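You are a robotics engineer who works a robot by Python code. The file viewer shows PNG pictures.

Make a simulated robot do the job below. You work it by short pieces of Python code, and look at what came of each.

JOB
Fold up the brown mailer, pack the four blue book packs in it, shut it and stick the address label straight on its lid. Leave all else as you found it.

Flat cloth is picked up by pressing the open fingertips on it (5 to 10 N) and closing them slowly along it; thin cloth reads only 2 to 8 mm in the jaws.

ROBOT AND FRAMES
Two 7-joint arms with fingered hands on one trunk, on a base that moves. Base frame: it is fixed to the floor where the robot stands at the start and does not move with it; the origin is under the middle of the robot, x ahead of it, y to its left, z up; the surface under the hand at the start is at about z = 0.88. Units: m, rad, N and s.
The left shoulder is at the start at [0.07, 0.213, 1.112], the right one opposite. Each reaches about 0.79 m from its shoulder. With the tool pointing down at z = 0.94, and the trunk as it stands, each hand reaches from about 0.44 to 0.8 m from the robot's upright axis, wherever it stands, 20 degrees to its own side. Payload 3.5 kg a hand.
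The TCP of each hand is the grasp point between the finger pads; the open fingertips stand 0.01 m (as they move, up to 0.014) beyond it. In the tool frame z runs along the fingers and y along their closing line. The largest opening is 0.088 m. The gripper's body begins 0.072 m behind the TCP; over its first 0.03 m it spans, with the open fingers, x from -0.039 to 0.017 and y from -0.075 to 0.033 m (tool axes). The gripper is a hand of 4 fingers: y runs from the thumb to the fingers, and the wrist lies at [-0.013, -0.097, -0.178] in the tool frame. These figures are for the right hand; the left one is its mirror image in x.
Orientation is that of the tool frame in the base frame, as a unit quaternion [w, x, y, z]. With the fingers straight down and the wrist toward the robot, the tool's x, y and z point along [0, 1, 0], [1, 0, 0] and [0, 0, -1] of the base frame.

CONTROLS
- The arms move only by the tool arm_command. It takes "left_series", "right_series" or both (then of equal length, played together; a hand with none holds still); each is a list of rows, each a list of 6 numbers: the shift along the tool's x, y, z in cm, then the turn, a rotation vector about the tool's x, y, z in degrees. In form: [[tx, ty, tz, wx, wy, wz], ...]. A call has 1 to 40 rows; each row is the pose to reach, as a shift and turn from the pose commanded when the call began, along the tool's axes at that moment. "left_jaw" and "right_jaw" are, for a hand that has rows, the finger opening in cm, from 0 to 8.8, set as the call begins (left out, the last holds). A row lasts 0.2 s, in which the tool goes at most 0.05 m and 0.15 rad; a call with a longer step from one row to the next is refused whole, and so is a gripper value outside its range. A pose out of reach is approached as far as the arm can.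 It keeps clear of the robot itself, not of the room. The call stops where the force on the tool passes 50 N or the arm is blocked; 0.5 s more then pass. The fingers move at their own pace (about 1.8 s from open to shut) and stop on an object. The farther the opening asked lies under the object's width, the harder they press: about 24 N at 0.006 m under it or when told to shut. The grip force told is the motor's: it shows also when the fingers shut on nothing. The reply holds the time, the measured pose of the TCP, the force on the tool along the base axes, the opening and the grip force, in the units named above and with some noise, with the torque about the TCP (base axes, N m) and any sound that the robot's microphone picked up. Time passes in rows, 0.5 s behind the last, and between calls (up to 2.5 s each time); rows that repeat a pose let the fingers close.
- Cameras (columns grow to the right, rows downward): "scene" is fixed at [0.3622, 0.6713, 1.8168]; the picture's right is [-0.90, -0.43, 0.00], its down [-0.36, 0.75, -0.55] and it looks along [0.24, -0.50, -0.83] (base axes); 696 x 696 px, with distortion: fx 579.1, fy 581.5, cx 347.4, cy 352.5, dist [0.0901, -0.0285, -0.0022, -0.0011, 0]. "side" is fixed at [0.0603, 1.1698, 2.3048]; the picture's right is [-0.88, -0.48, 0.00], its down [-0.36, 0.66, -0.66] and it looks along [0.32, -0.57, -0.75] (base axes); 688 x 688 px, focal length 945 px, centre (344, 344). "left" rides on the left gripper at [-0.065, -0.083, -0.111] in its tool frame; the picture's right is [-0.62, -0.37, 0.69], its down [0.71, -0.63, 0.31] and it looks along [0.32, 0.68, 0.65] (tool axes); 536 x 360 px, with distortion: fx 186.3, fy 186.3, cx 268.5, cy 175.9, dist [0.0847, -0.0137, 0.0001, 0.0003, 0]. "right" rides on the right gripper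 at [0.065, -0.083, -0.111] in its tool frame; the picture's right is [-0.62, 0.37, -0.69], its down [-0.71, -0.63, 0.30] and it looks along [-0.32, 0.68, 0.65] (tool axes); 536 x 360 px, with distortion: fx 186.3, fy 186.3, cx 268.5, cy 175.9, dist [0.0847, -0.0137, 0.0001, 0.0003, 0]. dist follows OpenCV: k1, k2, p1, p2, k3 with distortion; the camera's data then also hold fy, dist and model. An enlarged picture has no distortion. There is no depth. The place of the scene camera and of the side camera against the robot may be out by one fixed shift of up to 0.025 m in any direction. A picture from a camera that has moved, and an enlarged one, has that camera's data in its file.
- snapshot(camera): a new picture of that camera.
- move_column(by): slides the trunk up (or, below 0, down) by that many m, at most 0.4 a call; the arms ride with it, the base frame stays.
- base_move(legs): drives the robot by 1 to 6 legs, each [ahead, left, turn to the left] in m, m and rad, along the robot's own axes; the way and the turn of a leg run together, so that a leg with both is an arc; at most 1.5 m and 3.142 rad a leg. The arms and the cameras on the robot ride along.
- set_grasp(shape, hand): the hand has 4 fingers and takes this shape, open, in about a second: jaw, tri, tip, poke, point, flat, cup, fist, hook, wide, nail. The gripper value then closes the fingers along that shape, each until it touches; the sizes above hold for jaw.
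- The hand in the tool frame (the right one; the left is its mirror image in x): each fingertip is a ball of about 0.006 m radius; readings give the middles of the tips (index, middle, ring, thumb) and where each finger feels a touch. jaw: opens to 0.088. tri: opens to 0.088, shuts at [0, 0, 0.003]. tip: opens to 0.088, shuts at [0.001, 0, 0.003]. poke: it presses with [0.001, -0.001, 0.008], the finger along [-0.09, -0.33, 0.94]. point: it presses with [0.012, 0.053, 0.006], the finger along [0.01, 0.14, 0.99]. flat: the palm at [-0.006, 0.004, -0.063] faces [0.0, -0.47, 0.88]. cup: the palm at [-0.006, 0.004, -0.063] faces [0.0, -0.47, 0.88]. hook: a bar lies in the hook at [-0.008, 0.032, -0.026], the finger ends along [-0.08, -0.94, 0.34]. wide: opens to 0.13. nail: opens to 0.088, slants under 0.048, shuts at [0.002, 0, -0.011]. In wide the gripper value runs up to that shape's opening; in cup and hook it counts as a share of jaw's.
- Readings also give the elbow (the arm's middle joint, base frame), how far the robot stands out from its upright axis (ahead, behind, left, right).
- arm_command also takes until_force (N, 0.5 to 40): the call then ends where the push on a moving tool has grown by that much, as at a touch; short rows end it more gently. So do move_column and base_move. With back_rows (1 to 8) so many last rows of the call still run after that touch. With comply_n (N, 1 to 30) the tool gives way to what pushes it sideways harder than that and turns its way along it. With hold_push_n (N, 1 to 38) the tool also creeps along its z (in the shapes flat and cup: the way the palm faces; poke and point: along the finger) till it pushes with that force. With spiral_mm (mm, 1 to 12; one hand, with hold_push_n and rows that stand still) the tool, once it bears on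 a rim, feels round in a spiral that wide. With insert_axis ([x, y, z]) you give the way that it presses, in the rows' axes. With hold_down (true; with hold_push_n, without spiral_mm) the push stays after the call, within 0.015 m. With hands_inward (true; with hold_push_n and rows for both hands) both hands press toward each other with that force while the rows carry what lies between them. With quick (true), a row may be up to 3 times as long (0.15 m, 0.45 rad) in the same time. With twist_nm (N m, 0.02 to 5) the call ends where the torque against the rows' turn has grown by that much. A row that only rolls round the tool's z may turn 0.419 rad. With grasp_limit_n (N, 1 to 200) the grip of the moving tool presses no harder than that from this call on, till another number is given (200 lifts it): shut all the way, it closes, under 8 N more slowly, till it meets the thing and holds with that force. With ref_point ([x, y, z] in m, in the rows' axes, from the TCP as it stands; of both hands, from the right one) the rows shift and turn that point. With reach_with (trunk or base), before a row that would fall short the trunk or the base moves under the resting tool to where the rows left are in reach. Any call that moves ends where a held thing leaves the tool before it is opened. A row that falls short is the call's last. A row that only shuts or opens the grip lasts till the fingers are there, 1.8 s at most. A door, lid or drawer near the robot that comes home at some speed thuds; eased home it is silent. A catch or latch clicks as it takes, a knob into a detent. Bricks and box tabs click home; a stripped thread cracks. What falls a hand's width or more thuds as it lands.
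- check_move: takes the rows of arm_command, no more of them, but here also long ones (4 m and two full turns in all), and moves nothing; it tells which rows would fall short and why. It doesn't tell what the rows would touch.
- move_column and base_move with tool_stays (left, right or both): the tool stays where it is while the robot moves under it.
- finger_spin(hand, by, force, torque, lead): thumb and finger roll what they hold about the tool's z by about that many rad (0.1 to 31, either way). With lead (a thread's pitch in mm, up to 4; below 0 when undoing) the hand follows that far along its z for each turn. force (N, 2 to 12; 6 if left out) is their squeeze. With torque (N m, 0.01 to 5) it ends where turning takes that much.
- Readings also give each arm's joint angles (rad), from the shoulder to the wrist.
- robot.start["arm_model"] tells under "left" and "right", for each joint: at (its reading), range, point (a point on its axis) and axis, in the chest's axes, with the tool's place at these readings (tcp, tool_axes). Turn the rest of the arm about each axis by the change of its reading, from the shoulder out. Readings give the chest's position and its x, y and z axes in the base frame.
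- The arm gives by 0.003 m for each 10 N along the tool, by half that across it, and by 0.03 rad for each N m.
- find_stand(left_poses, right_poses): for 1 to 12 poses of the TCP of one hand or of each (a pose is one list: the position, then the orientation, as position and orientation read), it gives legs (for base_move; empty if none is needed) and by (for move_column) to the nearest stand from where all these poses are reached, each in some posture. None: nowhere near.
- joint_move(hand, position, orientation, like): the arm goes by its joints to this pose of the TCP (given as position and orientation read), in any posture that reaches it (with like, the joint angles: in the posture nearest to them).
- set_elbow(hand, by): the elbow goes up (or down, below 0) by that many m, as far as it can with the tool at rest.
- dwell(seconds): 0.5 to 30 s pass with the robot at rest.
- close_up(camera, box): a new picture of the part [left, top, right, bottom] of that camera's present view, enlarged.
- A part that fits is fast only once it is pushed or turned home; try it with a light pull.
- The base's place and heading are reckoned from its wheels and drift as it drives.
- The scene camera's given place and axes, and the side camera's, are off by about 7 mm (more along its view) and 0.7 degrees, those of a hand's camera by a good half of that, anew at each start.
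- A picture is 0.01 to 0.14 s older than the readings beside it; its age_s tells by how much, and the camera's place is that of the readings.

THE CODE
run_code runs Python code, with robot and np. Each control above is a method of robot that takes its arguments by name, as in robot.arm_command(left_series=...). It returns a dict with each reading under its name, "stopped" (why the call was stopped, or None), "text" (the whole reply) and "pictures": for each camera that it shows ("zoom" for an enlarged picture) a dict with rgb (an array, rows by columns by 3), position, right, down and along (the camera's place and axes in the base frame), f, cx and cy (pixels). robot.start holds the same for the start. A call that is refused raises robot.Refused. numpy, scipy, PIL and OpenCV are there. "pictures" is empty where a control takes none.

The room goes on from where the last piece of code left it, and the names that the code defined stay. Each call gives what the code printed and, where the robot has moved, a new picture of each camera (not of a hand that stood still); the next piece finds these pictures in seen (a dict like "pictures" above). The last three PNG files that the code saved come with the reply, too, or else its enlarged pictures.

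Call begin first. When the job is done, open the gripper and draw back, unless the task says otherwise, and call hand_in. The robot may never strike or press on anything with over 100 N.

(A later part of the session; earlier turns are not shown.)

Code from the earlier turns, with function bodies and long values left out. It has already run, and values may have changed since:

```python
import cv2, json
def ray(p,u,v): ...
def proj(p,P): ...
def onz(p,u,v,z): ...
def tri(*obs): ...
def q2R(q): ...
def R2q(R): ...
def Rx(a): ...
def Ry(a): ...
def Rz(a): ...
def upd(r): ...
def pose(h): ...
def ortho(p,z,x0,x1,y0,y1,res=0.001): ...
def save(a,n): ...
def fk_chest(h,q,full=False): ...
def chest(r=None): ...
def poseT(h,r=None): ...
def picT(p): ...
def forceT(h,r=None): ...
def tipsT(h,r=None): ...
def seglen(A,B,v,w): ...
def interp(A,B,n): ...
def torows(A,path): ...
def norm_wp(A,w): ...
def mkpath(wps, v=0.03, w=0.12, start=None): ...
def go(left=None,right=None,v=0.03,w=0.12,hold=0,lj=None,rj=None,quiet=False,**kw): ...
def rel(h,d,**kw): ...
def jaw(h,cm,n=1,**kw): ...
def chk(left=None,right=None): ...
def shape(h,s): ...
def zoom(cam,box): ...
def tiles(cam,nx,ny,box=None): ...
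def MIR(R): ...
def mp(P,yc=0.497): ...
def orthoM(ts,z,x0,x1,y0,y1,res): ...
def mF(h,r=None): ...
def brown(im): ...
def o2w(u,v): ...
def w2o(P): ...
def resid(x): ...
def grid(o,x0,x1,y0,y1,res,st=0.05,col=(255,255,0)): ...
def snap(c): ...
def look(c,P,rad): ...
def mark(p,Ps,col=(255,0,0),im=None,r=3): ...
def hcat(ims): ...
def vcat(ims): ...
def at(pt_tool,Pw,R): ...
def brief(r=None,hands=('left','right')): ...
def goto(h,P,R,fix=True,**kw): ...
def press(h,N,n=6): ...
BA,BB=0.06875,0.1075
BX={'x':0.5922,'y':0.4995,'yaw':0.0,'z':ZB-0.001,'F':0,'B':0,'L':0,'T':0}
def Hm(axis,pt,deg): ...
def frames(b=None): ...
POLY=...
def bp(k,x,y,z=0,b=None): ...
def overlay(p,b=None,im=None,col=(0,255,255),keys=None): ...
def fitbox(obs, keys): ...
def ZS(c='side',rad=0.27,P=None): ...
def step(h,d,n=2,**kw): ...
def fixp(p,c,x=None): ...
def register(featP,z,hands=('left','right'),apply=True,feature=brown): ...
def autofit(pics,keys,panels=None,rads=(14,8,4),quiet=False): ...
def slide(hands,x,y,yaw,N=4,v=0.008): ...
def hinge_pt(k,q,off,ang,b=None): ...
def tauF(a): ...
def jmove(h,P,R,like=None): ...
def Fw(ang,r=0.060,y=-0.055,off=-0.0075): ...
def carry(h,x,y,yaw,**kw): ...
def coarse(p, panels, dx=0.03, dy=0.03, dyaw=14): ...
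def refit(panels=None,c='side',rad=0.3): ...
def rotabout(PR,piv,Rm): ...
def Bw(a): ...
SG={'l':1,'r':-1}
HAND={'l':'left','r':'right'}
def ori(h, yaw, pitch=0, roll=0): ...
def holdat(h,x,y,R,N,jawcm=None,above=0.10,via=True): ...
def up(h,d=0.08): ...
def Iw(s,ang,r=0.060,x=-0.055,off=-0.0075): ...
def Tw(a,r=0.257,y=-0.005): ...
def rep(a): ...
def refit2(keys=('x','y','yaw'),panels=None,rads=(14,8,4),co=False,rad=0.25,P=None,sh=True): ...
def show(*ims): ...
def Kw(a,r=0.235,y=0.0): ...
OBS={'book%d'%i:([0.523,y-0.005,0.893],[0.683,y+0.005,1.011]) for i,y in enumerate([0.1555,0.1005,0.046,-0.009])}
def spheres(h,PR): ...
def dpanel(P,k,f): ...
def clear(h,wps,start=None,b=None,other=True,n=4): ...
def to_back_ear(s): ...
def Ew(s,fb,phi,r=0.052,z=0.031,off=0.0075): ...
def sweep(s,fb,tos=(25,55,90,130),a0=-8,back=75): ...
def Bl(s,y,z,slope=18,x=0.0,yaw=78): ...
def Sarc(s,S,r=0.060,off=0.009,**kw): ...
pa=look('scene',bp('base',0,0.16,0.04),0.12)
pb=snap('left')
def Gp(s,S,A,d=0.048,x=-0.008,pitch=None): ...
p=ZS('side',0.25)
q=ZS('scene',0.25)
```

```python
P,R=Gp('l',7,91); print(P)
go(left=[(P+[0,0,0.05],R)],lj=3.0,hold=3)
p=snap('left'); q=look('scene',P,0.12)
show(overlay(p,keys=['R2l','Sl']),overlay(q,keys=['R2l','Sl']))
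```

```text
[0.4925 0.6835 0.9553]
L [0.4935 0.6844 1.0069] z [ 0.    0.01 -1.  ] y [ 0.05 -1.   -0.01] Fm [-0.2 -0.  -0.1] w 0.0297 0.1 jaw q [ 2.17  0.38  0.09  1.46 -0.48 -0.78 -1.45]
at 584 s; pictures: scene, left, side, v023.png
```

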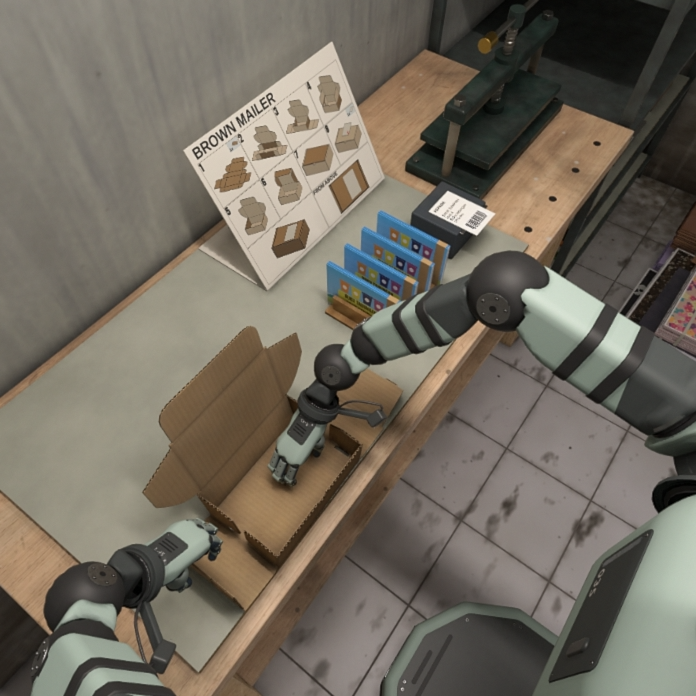

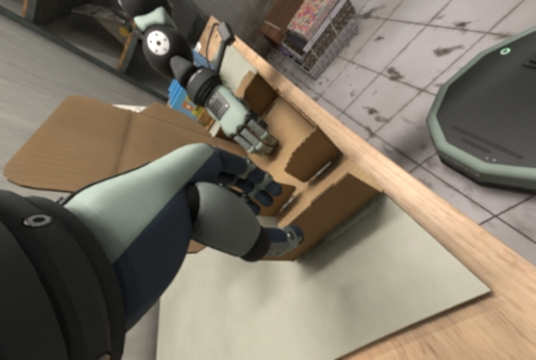

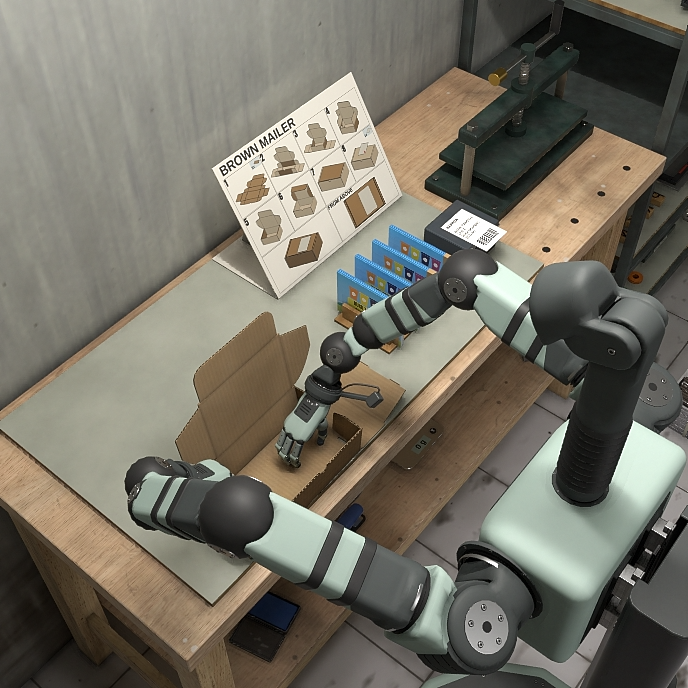

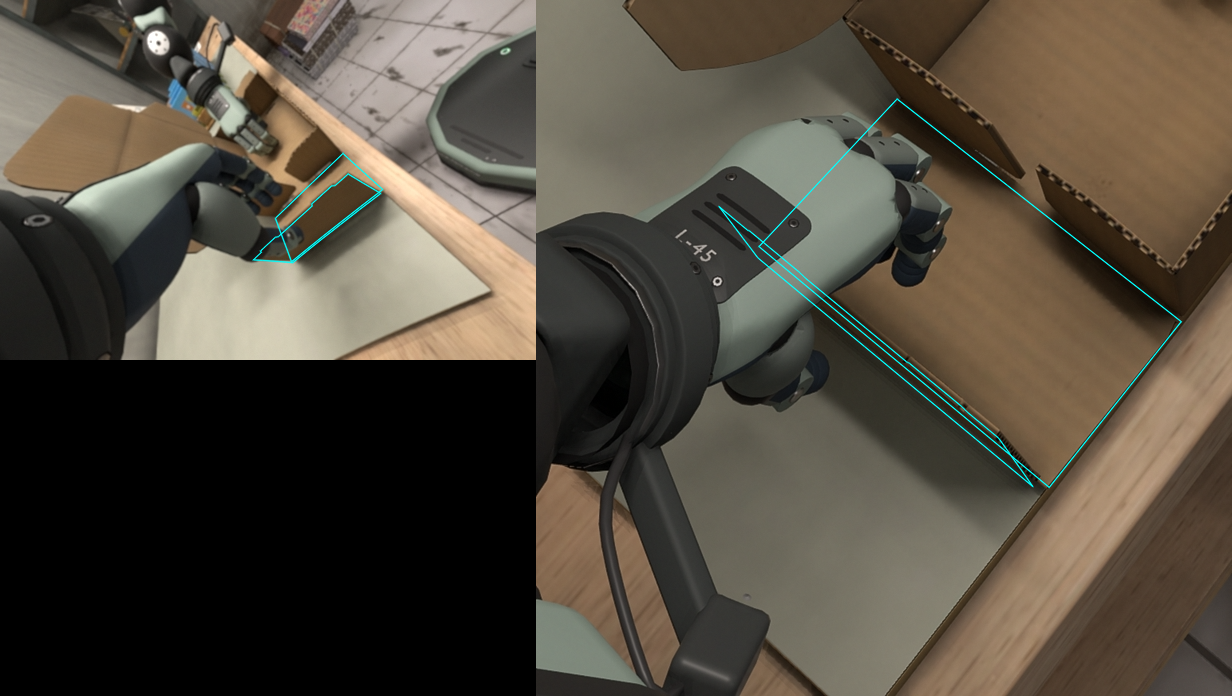

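```python
P,R=Gp('l',7,91)
r=go(left=[(P,R)],v=0.01,until_force=3)
r=jaw('left',0,grasp_limit_n=15)
r=jaw('left',0,n=3)
for S,A in ((20,96),(35,103),(50,110)):
    r=go(left=[Gp('l',S,A)],v=0.008,w=0.06,hold=2)
    if r['stopped']: break
q=look('scene',bp('base',0,0.1,0.05),0.15); p=snap('left')
b=dict(BX,Sl=S,R1l=(A-S)/2,R2l=(A-S)/2)
show(overlay(p,b,keys=['R2l','Sl']),overlay(q,b,keys=['R2l','Sl','F']))
```

```text
L [0.4907 0.6818 0.9545] z [-0.    0.01 -1.  ] y [ 0.05 -1.   -0.01] F [ 0.2  0.4 -0.1] w 0.0297 0.1 jaw q [ 2.04  0.36  0.09  1.41 -0.49 -0.7  -1.49] 
L [0.4911 0.6828 0.9548] z [ 0.    0.01 -1.  ] y [ 0.05 -1.   -0.01] Fm [-0.1 -0.1 -0.1] w 0.0013 13.8 jaw q [ 2.04  0.36  0.09  1.41 -0.49 -0.7  -1.49] {'touch': [[-0.0046, -0.0022, 0.0031], [0.0086, -0.001, 0.0046], [0.0241, -0.0016, 0.001], [-0.0003, -0.005, 0.0017]]}
L [0.4912 0.6826 0.9549] z [-0.    0.01 -1.  ] y [ 0.05 -1.   -0.01] Fm [ 0.3 -0.3 -0.1] w 0.0003 14.6 jaw q [ 2.04  0.36  0.09  1.41 -0.49 -0.7  -1.49] {'touch': [[-0.0064, -0.0008, 0.0021], [0.0095, 0.0001, 0.0045], [0.0221, -0.0004, 0.0002], [0.0007, -0.004, 0.0023]]}
L [0.4927 0.6746 0.9695] z [-0.01  0.06 -1.  ] y [ 0.04 -1.   -0.06] Fm [-1.5  0.1 -1.7] w 0.0003 14.8 jaw q [ 2.1   0.31  0.09  1.44 -0.46 -0.71 -1.46] {'touch': [[-0.0059, -0.0012, 0.0014], [0.009, -0.0007, 0.0038], [0.0233, -0.0005, 0.0004], [0.0004, -0.0041, 0.0022]]}
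L [0.4918 0.6579 0.988 ] z [ 0.    0.13 -0.99] y [ 0.05 -0.99 -0.13] Fm [-1.4 -0.3 -2.9] w 0.0 15.3 jaw q [ 2.17  0.23  0.08  1.49 -0.4  -0.68 -1.42] {'touch': [[-0.0054, -0.0011, 0.0021], [0.0096, 0.0001, 0.0031], [0.0228, -0.0006, -0.0004], [-0.0003, -0.0025, 0.0025]]}
L [0.492  0.6411 1.0006] z [-0.01  0.21 -0.98] y [ 0.05 -0.98 -0.21] Fm [-2.5  0.3 -3. ] w 0.0 15.2 jaw q [ 2.21  0.15  0.1   1.5  -0.35 -0.69 -1.35] {'touch': [[-0.0049, -0.0012, 0.0031], [0.01, 0.0002, 0.0038], [0.0235, 0.0013, -0.0004], [-0.0001, -0.0027, 0.002]]}
at 592 s; pictures: scene, left, side, v024.png
```

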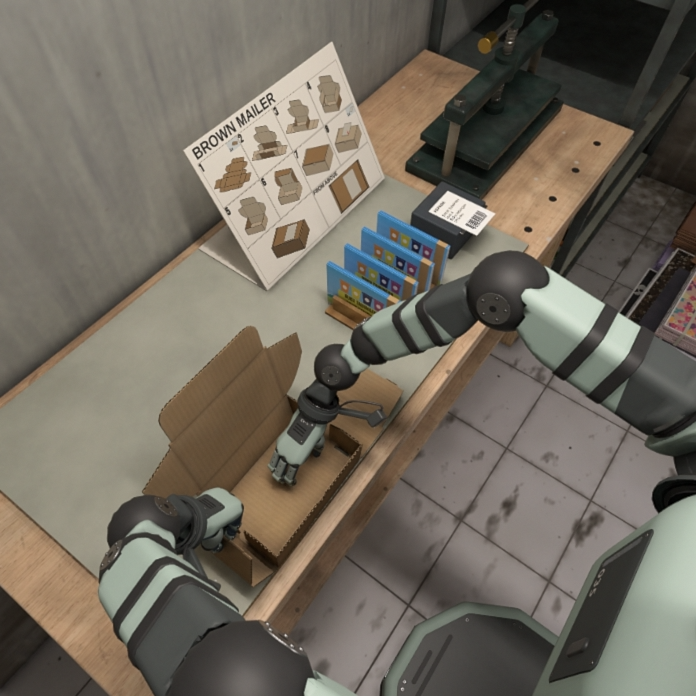

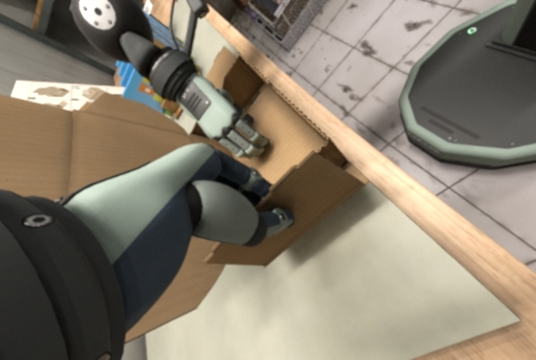

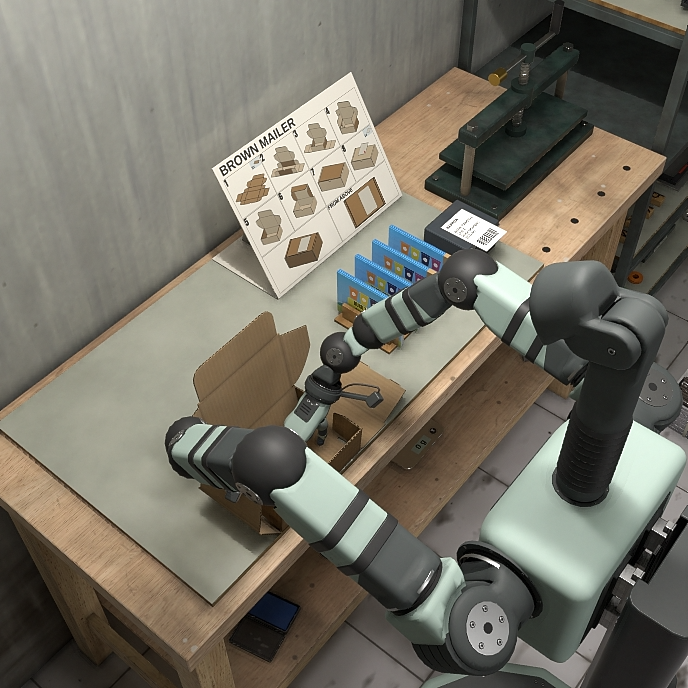

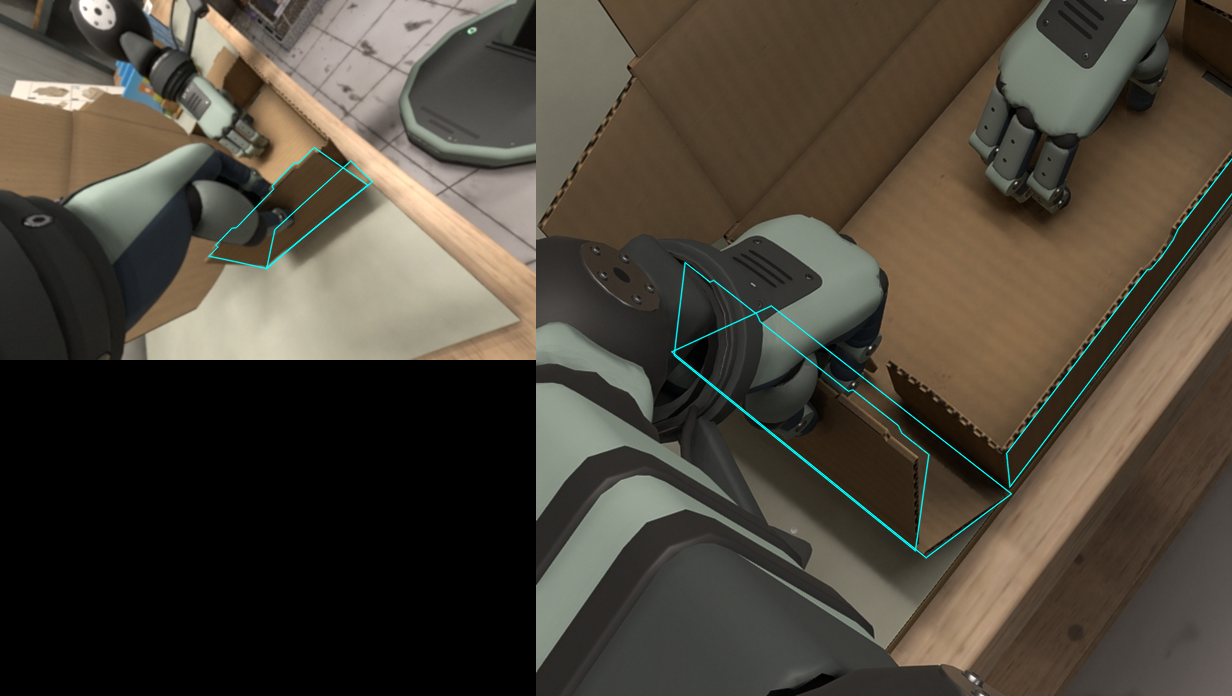

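```python
for S,A in ((65,116),(78,121),(88,124),(93,126)):
    r=go(left=[Gp('l',S,A)],v=0.008,w=0.06,hold=2)
    if r['stopped']: break
q=look('scene',bp('base',0,0.1,0.05),0.15); p=snap('left'); s=look('side',bp('base',0,0.1,0.05),0.15); pr=snap('right')
b=dict(BX,Sl=S,R1l=(A-S)/2,R2l=(A-S)/2)
show(vcat([overlay(p,b,keys=['R2l','Sl']),overlay(pr,b,keys=['R2l','Sl'])]),overlay(q,b,keys=['R2l','Sl','F']),overlay(s,b,keys=['R2l','Sl','F']))
```

```text
L [0.4952 0.6184 1.0079] z [-0.01  0.27 -0.96] y [ 0.04 -0.96 -0.27] Fm [-2.5  0.6 -4.2] w 0.0001 15.1 jaw q [ 2.23  0.06  0.13  1.48 -0.3  -0.7  -1.3 ] {'touch': [[-0.0052, -0.0012, 0.002], [0.0069, 0.0, 0.0028], [0.0232, 0.0003, -0.0002], [-0.001, -0.0029, 0.002]]}
L [0.495  0.597  1.0108] z [-0.02  0.32 -0.95] y [ 0.05 -0.95 -0.32] Fm [-0.4  1.4 -3.8] w 0.0 15.4 jaw q [ 2.24 -0.01  0.16  1.47 -0.26 -0.71 -1.24] {'touch': [[-0.0053, -0.0006, 0.0013], [0.0072, 0.0, 0.0034], [0.0235, 0.0006, -0.0001], [0.0002, -0.003, 0.0019]]}
L [0.4938 0.5846 1.0109] z [-0.02  0.34 -0.94] y [ 0.05 -0.94 -0.35] Fm [ 1.   2.5 -5.2] w 0.0 14.8 jaw q [ 2.24 -0.05  0.17  1.45 -0.25 -0.72 -1.22] {'touch': [[-0.0048, -0.0005, 0.0018], [0.0084, 0.0, 0.0029], [0.0225, 0.001, 0.0006], [-0.0003, -0.0036, 0.0031]]}
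L [0.4931 0.5778 1.0102] z [-0.02  0.37 -0.93] y [ 0.04 -0.93 -0.37] Fm [ 1.5  5.1 -6.5] w 0.0002 15.1 jaw q [ 2.23 -0.09  0.18  1.44 -0.23 -0.72 -1.2 ] {'touch': [[-0.0046, 0.0002, 0.0018], [0.0077, 0.0003, 0.0028], [0.0243, 0.0002, -0.0008], [-0.0006, -0.004, 0.0028]]}
at 597 s; pictures: scene, left, side, v025.png
```

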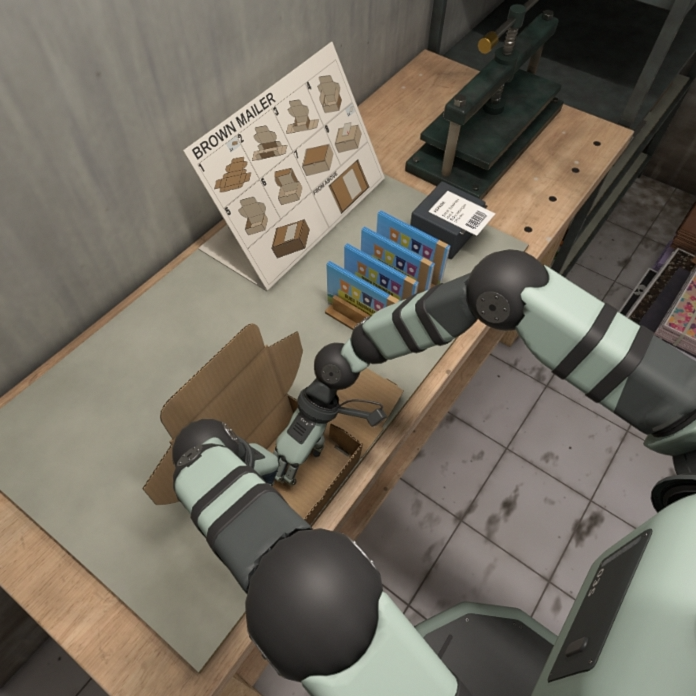

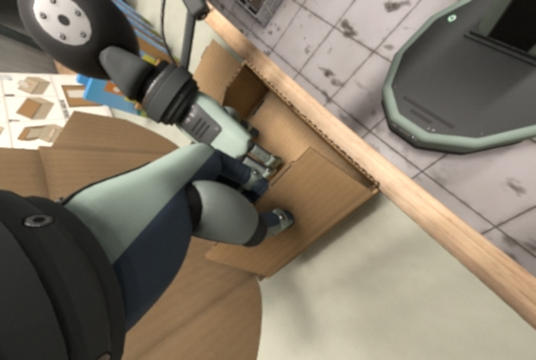

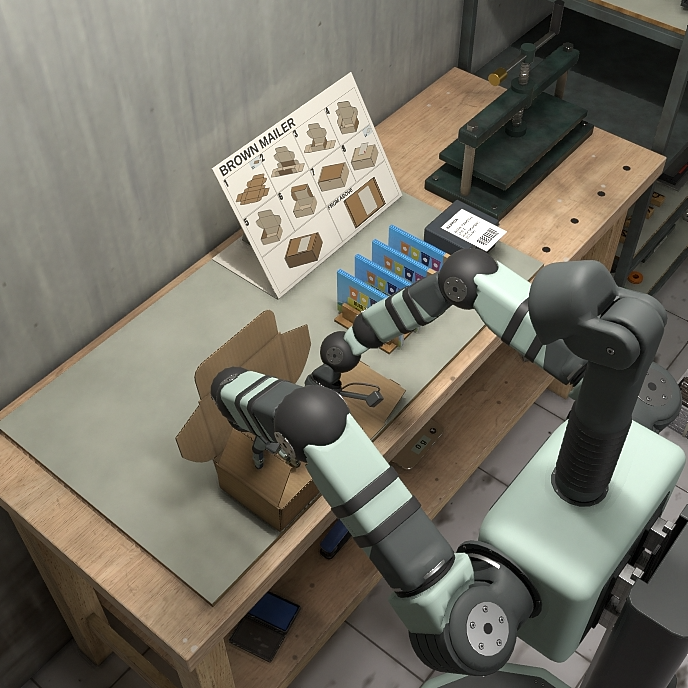

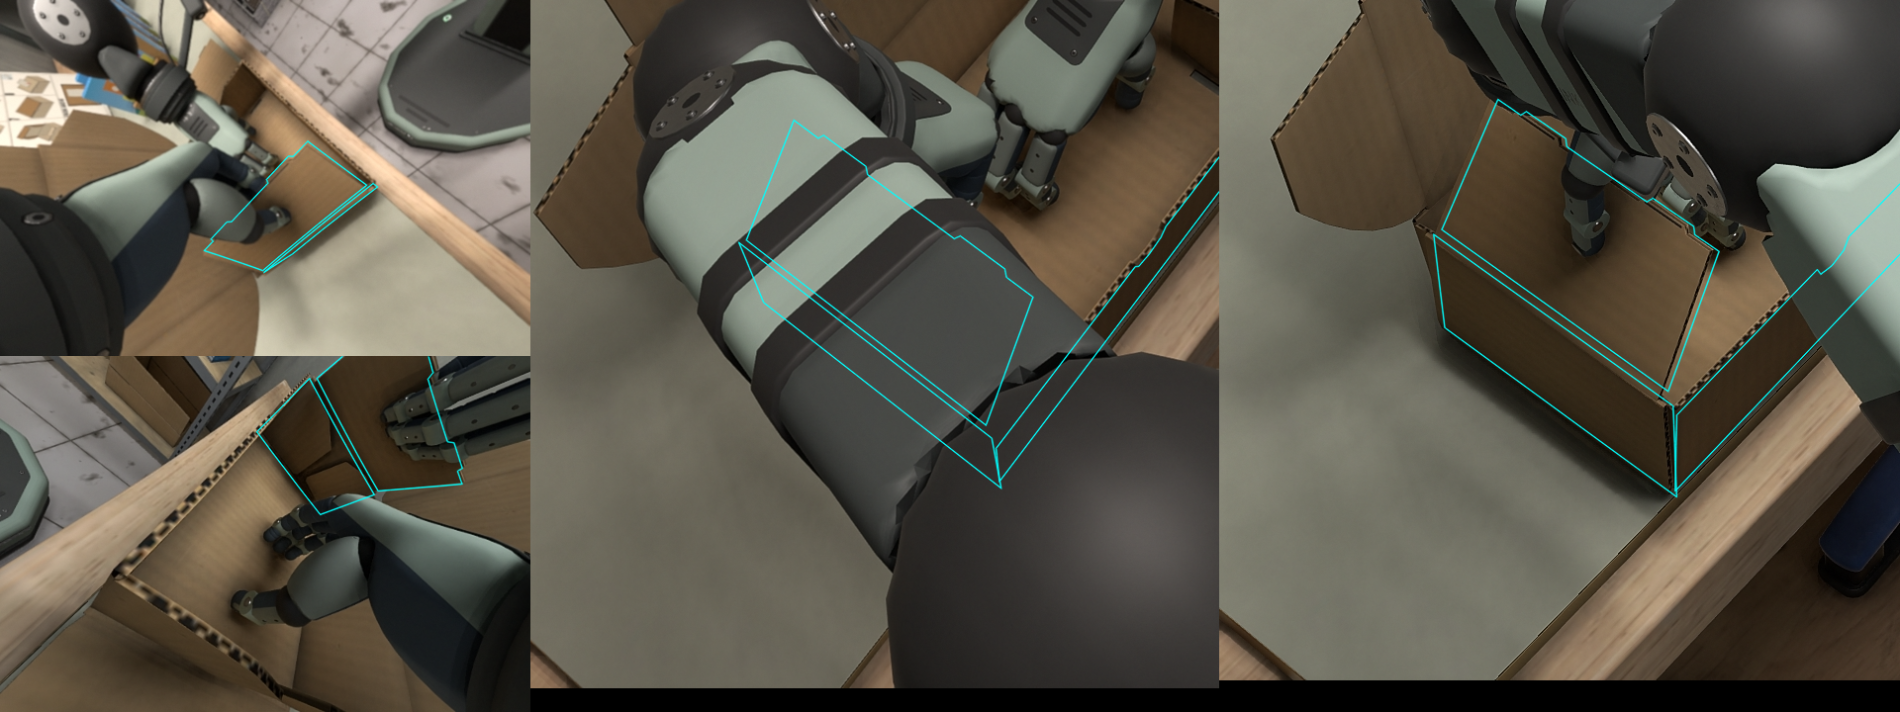

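```python
r=go(left=[Gp('l',80,125),Gp('l',68,128)],v=0.008,w=0.06,hold=2)
r=jaw('left',3.0,n=2)
P,R=poseT('left')
r=go(left=[(P-R[:,2]*0.04,R),(P+[0,0.10,0.07],ori('left',88,0))],v=0.015)
BX.update(Sl=60,R1l=38,R2l=38)
s=look('side',bp('base',0,0.1,0.05),0.15);q=look('scene',bp('base',0,0.1,0.05),0.15); p=snap('left'); pr=snap('right')
show(vcat([overlay(p,keys=['R2l','Sl']),overlay(pr,keys=['R2l','Sl'])]),overlay(q,keys=['R2l','Sl','F','B']),overlay(s,keys=['R2l','Sl','F','B']))
```

```text
L [0.4943 0.6017 1.0075] z [-0.01  0.38 -0.92] y [ 0.04 -0.92 -0.38] Fm [-1.1  0.8  0.1] w 0.0003 15.3 jaw q [ 2.24 -0.06  0.13  1.46 -0.24 -0.71 -1.24] {'touch': [[-0.0036, -0.001, 0.0013], [0.008, 0.0003, 0.0033], [0.0235, 0.0005, -0.0013], [-0.0005, -0.0038, 0.0028]]}
L [0.4929 0.602  1.0059] z [-0.01  0.38 -0.92] y [ 0.04 -0.92 -0.38] Fm [-0.1  0.2  0. ] w 0.0298 0.0 jaw q [ 2.24 -0.06  0.13  1.47 -0.24 -0.7  -1.24] 
L [0.495  0.7006 1.0777] z [-0.    0.01 -1.  ] y [ 0.05 -1.   -0.01] F [ 0.7  0.6 -0.2] w 0.0295 0.1 jaw q [ 2.32  0.43  0.11  1.44 -0.44 -0.94 -1.4 ]
at 602 s; pictures: scene, left, side, v026.png
```

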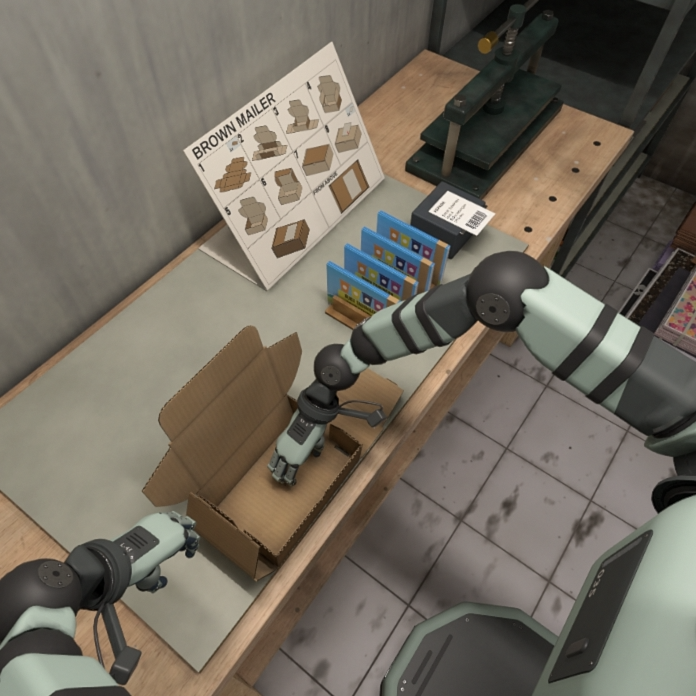

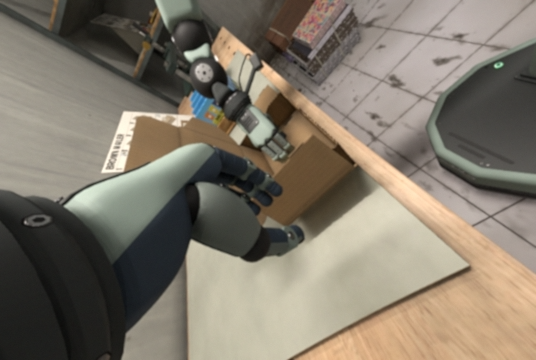

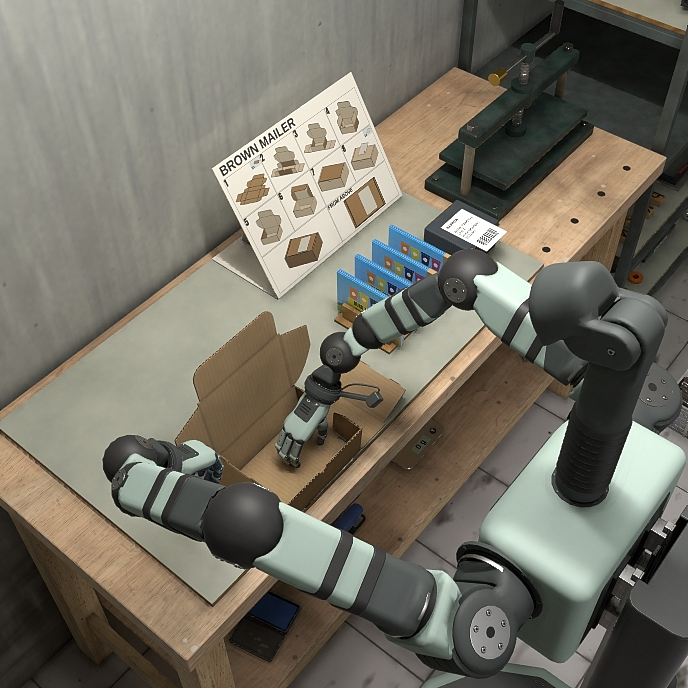

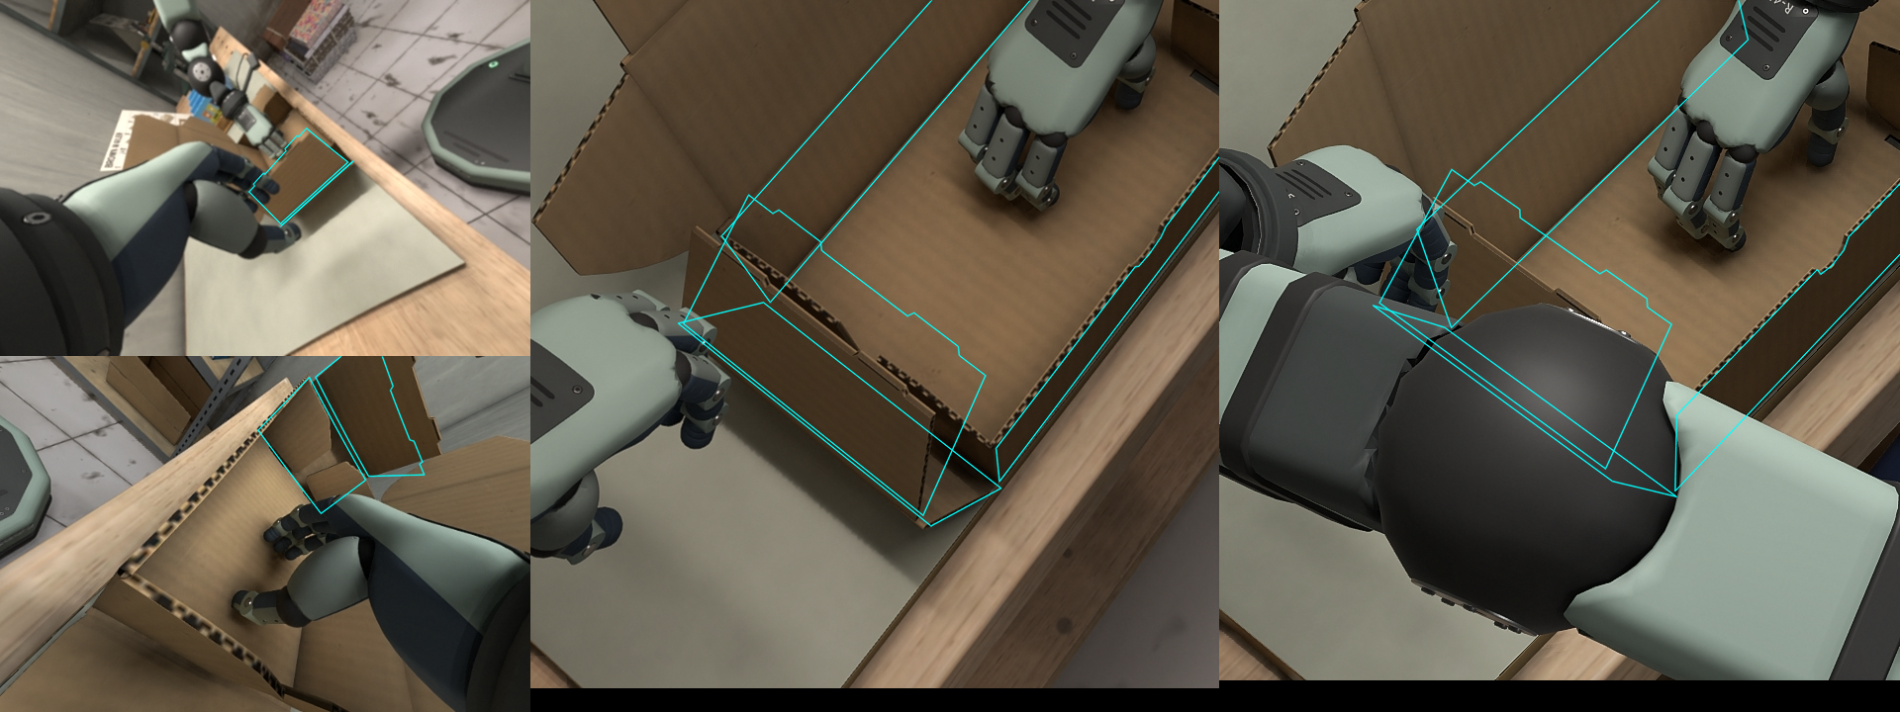

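```python
autofit([q,pr,p],['Sl','R1l','R2l'],panels=['Sl','R2l'],rads=(20,10,5))
def rollF(S,A,rF=0.053,off=0.007):
    a,s_=np.radians(A),np.radians(S); m=(a+s_)/2
    C=np.array([BB+0.072*np.cos(s_)+0.006*np.cos(m),0.072*np.sin(s_)+0.006*np.sin(m)])
    return C+rF*np.array([np.cos(a),np.sin(a)])+off*np.array([np.sin(a),-np.cos(a)])
def Rp(s,F,pitch,w=0.055,x=-0.008,yaw=88):
    h=HAND[s]; R=ori(h,yaw,pitch)
    return at([0,w/2+0.006,0.003],bp('base',x,SG[s]*F[0],F[1]),R)
def thumb_of(F,pitch,w=0.055): 
    p_=np.radians(pitch); return F+(w+0.012)*np.array([np.cos(p_),-np.sin(p_)])
seq=[(55,100,33),(55,115,33),(57,135,33),(58,155,33),(59,168,33),(70,177,26),(80,184,18),(90,191,10)]
for S,A,pt in seq: F=rollF(S,A); print(S,A,F.round(3),thumb_of(F,pt).round(3),'wall at that z',(BB+thumb_of(F,pt)[1]/np.tan(np.radians(S))+0.007/np.sin(np.radians(S))).round(3))
W=[Rp('l',rollF(S,A),pt,yaw=90) for S,A,pt in seq]
chk(left=[(W[0][0]+[0,0.03,0.03],W[0][1])]+W); clear('left',W,start=W[0],n=8)
print(tipsT('right'))
```

```text
{'Sl': 58.138, 'R1l': 110.159, 'R2l': -37.9632} n 149 mad 2.27
55 100 [0.148 0.118] [0.204 0.082] wall at that z 0.173
55 115 [0.133 0.116] [0.189 0.079] wall at that z 0.172
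57 135 [0.114 0.109] [0.17  0.072] wall at that z 0.163
58 155 [0.099 0.096] [0.155 0.059] wall at that z 0.153
59 168 [0.092 0.085] [0.148 0.049] wall at that z 0.145
70 177 [0.076 0.082] [0.136 0.053] wall at that z 0.134
80 184 [0.063 0.079] [0.126 0.058] wall at that z 0.125
90 191 [0.05  0.073] [0.115 0.061] wall at that z 0.114
every row is in reach
left fingertips at the last pose, as now bent (base frame): [[0.583, 0.465, 0.963], [0.597, 0.463, 0.964], [0.611, 0.462, 0.967], [0.595, 0.507, 0.958]]
clear [(('palm', 'P_R2l'), 13, 0.94), (('palm2', 'P_R2l'), 24, 0.94), (('flange', 'P_Dl'), 50, 0.94), (('palm2', 'P_Dl'), 58, 0.75), (('palm', 'P_R1l'), 58, 0.56), (('palm', 'P_Sl'), 58, 0.56), (('palm', 'P_Dl'), 60, 0.56), (('flange', 'P_R2l'), 60, 0.94)]
[[0.4978 0.4918 0.9013]
 [0.5127 0.4904 0.9019]
 [0.526  0.4914 0.9041]
 [0.4985 0.4302 0.9018]]
at 602 s; pictures: scene, side
```

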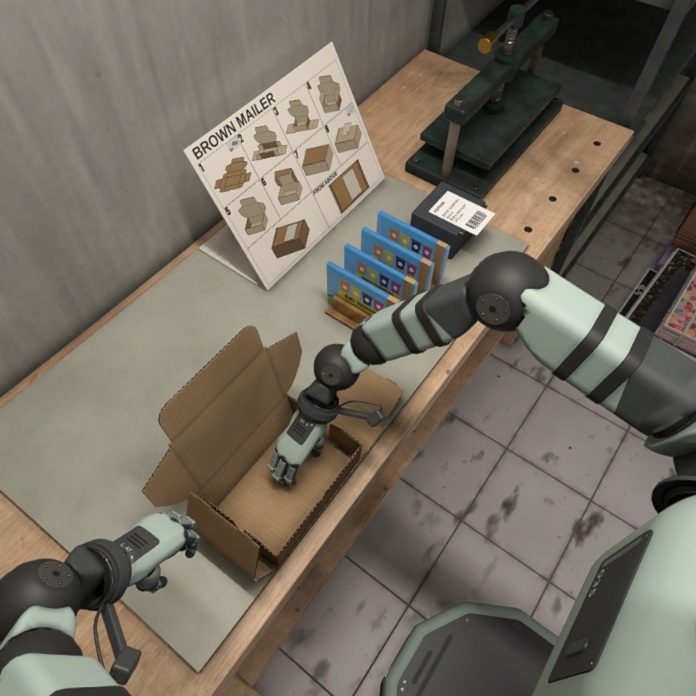

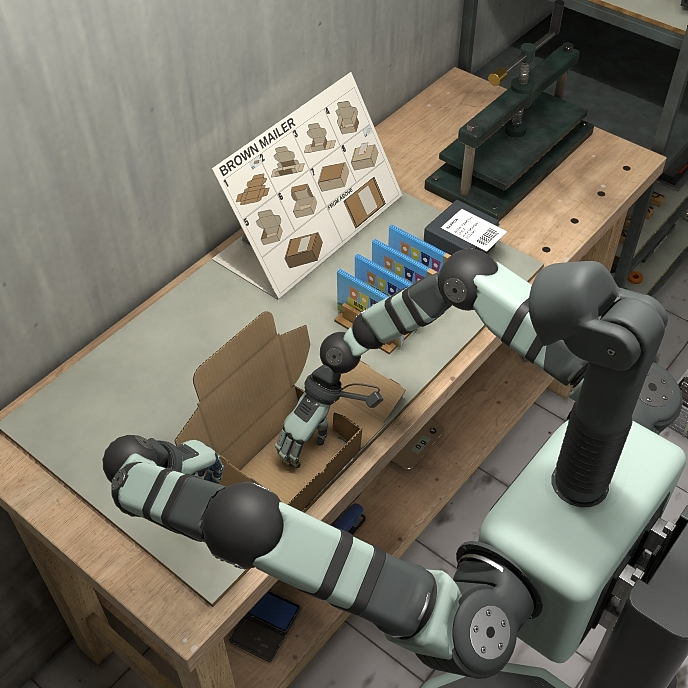

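```python
BX.update(Sl=57,R1l=30,R2l=30)
go(left=[(W[0][0]+[0,0.03,0.02],W[0][1])],lj=5.5,grasp_limit_n=200,hold=2)
for w_ in W[:5]:
    r=go(left=[w_],v=0.01,hold=2)
    if r['stopped']: break
b=dict(BX,Sl=59,R1l=54.5,R2l=54.5)
s=look('side',bp('base',0,0.1,0.05),0.15);q=look('scene',bp('base',0,0.1,0.05),0.15); p=snap('left'); pr=snap('right')
show(vcat([overlay(p,b,keys=['R2l','Sl']),overlay(pr,b,keys=['R2l','Sl'])]),overlay(q,b,keys=['R2l','Sl','F','B']),overlay(s,b,keys=['R2l','Sl','F','B']))
```

```text
L [0.4921 0.7097 1.0147] z [ 0.01 -0.54 -0.84] y [ 0.01 -0.84  0.54] Fm [-0.   0.2  0.3] w 0.054 0.1 jaw q [ 1.67  0.81  0.69  1.1  -0.77 -1.18 -1.38] 
L [0.4921 0.6789 0.9978] z [ 0.01 -0.55 -0.84] y [ 0.02 -0.84  0.55] Fm [-0.4 -0.4  0.1] w 0.054 0.0 jaw q [ 1.67  0.76  0.63  1.15 -0.77 -1.06 -1.41] 
L [0.4938 0.6643 0.9946] z [ 0.01 -0.55 -0.84] y [ 0.01 -0.84  0.55] Fm [-0.4 -0.1 -0.2] w 0.054 0.0 jaw q [ 1.66  0.73  0.63  1.17 -0.77 -1.03 -1.42] 
L [0.4923 0.6454 0.9878] z [ 0.01 -0.54 -0.84] y [ 0.01 -0.84  0.54] Fm [-0.3  0.5  0. ] w 0.0538 0.2 jaw q [ 1.67  0.69  0.6   1.2  -0.76 -0.97 -1.43] 
L [0.4922 0.6301 0.9722] z [ 0.01 -0.54 -0.84] y [ 0.01 -0.84  0.54] Fm [0.  0.2 0.8] w 0.0539 0.1 jaw q [ 1.63  0.65  0.61  1.19 -0.76 -0.93 -1.45] {'touch': [None, [0.007, 0.0332, 0.0107], None, None]}
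L [0.4934 0.623  0.9627] z [ 0.01 -0.55 -0.84] y [ 0.01 -0.84  0.55] Fm [-0.   0.   1.1] w 0.0538 0.0 jaw q [ 1.61  0.64  0.62  1.17 -0.76 -0.92 -1.46] {'touch': [None, [0.0074, 0.0331, 0.0105], None, None]}
at 610 s; pictures: scene, left, side, v027.png
```

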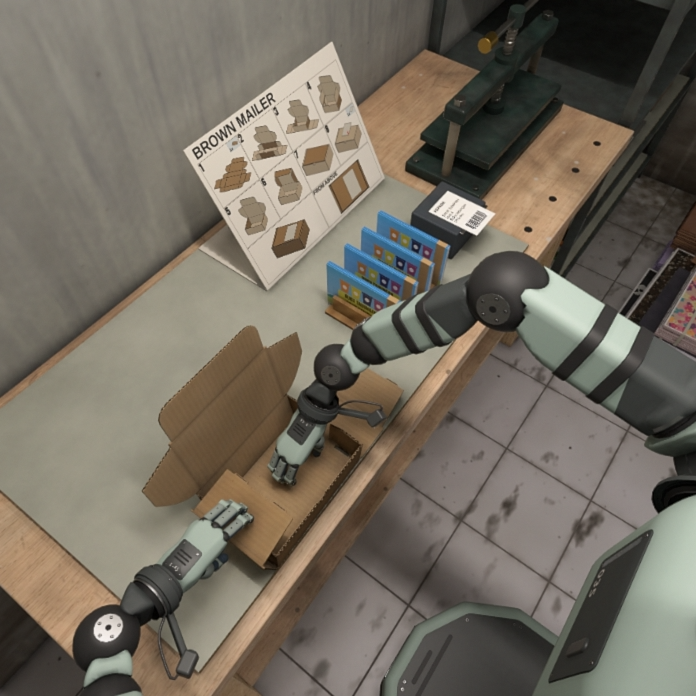

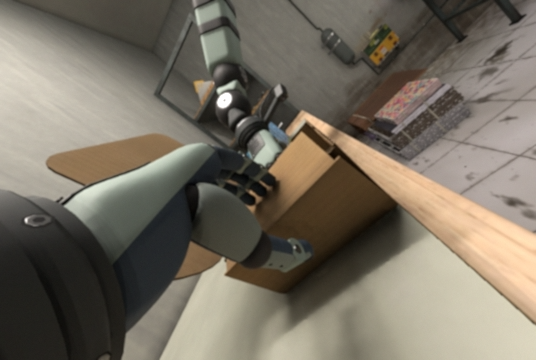

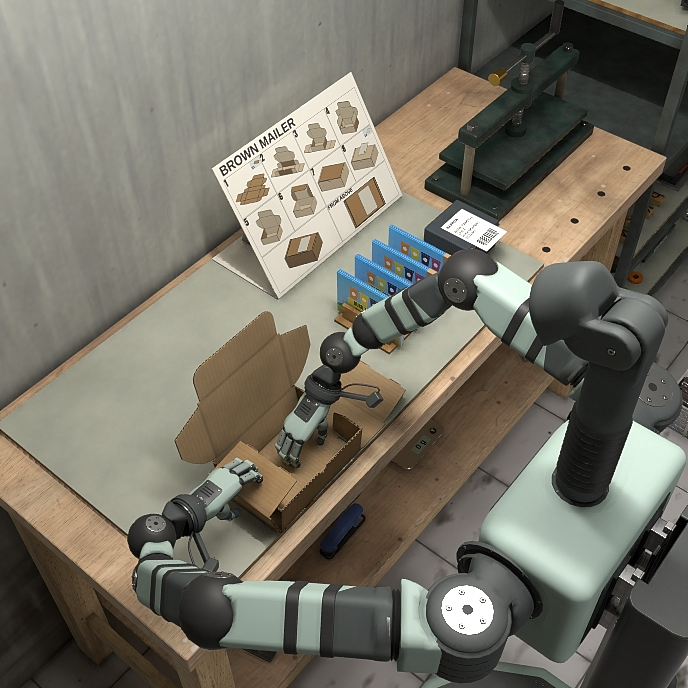

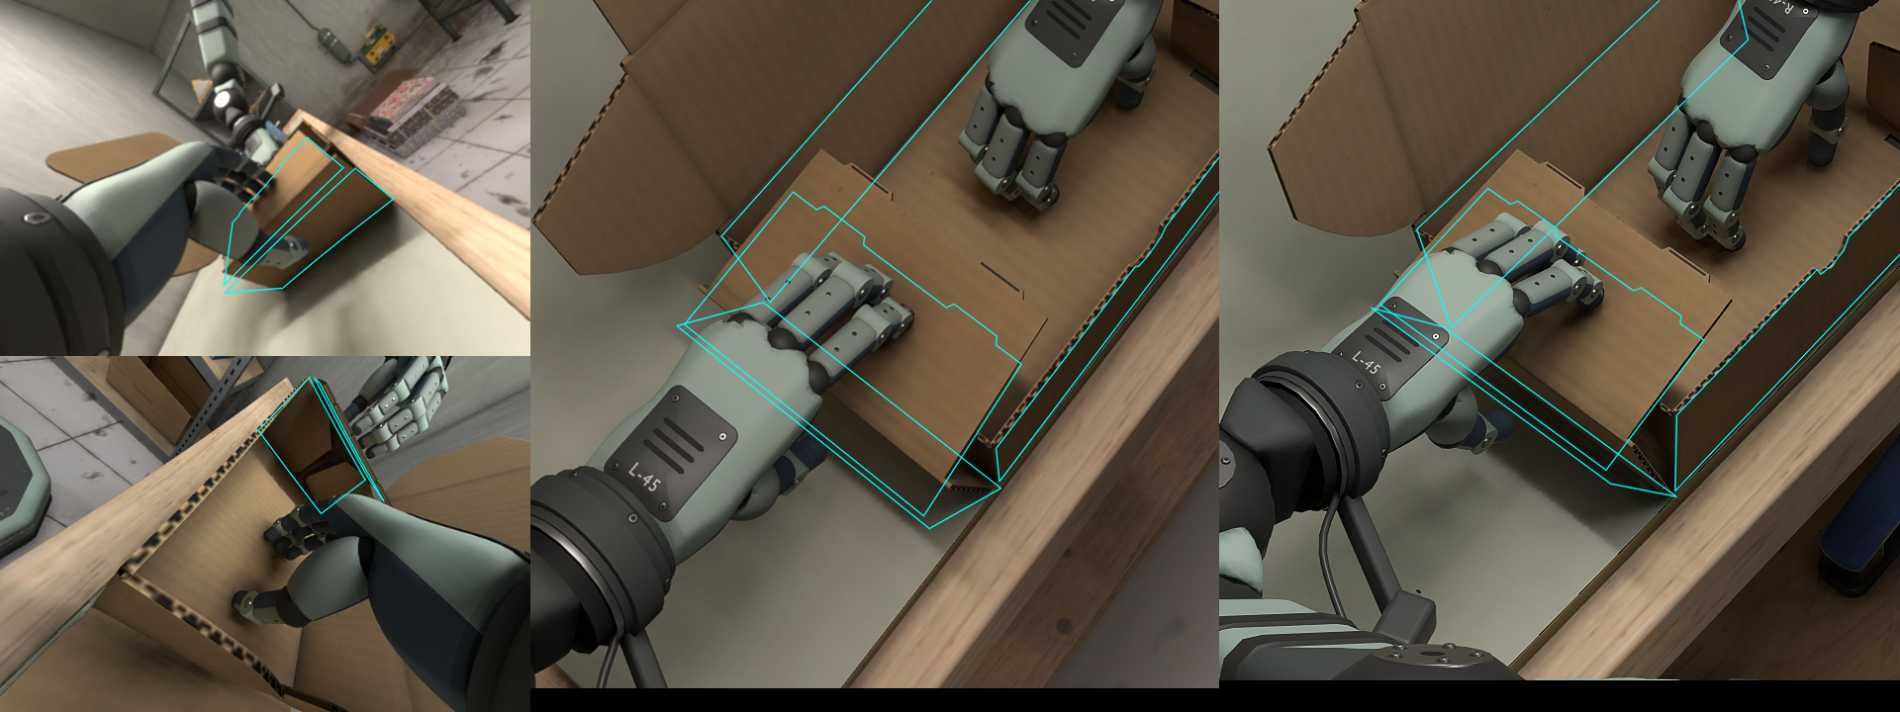

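```python
for w_ in W[5:]+[Rp('l',rollF(90,205),-1,yaw=90)]:
    r=go(left=[w_],v=0.008,w=0.08,hold=2)
    if r['stopped']: break
print(tipsT('left')-bp('base',0,0))
def view4(b,P,keys,rad=0.15):
    s=look('side',P,rad);q=look('scene',P,rad); p=snap('left'); pr=snap('right')
    show(vcat([overlay(p,b,keys=keys),overlay(pr,b,keys=keys)]),overlay(q,b,keys=keys),overlay(s,b,keys=keys)); return s,q,p,pr
V=view4(dict(BX,Sl=90,R1l=57,R2l=58),bp('base',0,0.08,0.05),['R2l','Sl','F','B'])
```

```text
L [0.494  0.6083 0.9643] z [ 0.01 -0.44 -0.9 ] y [ 0.02 -0.9   0.44] Fm [0.3 0.3 0.6] w 0.0533 0.1 jaw q [ 1.75  0.56  0.48  1.28 -0.67 -0.81 -1.48] {'touch': [None, [0.0079, 0.0322, 0.0104], None, None]}
L [0.4941 0.5961 0.9675] z [ 0.   -0.31 -0.95] y [ 0.01 -0.95  0.31] Fm [-0.2  0.3  0.8] w 0.054 0.0 jaw q [ 1.87  0.46  0.39  1.35 -0.57 -0.73 -1.48] {'touch': [None, [0.0087, 0.0343, 0.0108], None, None]}
L [0.4943 0.5857 0.9628] z [ 0.01 -0.17 -0.99] y [ 0.01 -0.99  0.17] Fm [-0.1  0.9  3.5] w 0.0536 0.1 jaw q [ 1.95  0.36  0.33  1.4  -0.47 -0.65 -1.47] {'touch': [None, [0.0077, 0.0331, 0.0097], None, None]}
L [0.4932 0.5858 0.9589] z [-0.    0.01 -1.  ] y [ 0.01 -1.   -0.01] Fm [-0.5 -0.   4.6] w 0.0537 0.1 jaw q [ 2.02  0.22  0.27  1.43 -0.35 -0.63 -1.43] {'touch': [None, [0.0105, 0.0343, 0.0093], None, None]}
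[[-0.0148  0.0495  0.0614]
 [-0.0005  0.0511  0.0602]
 [ 0.013   0.051   0.0642]
 [-0.0101  0.1178  0.0638]]
at 614 s; pictures: scene, left, side, v028.png
```

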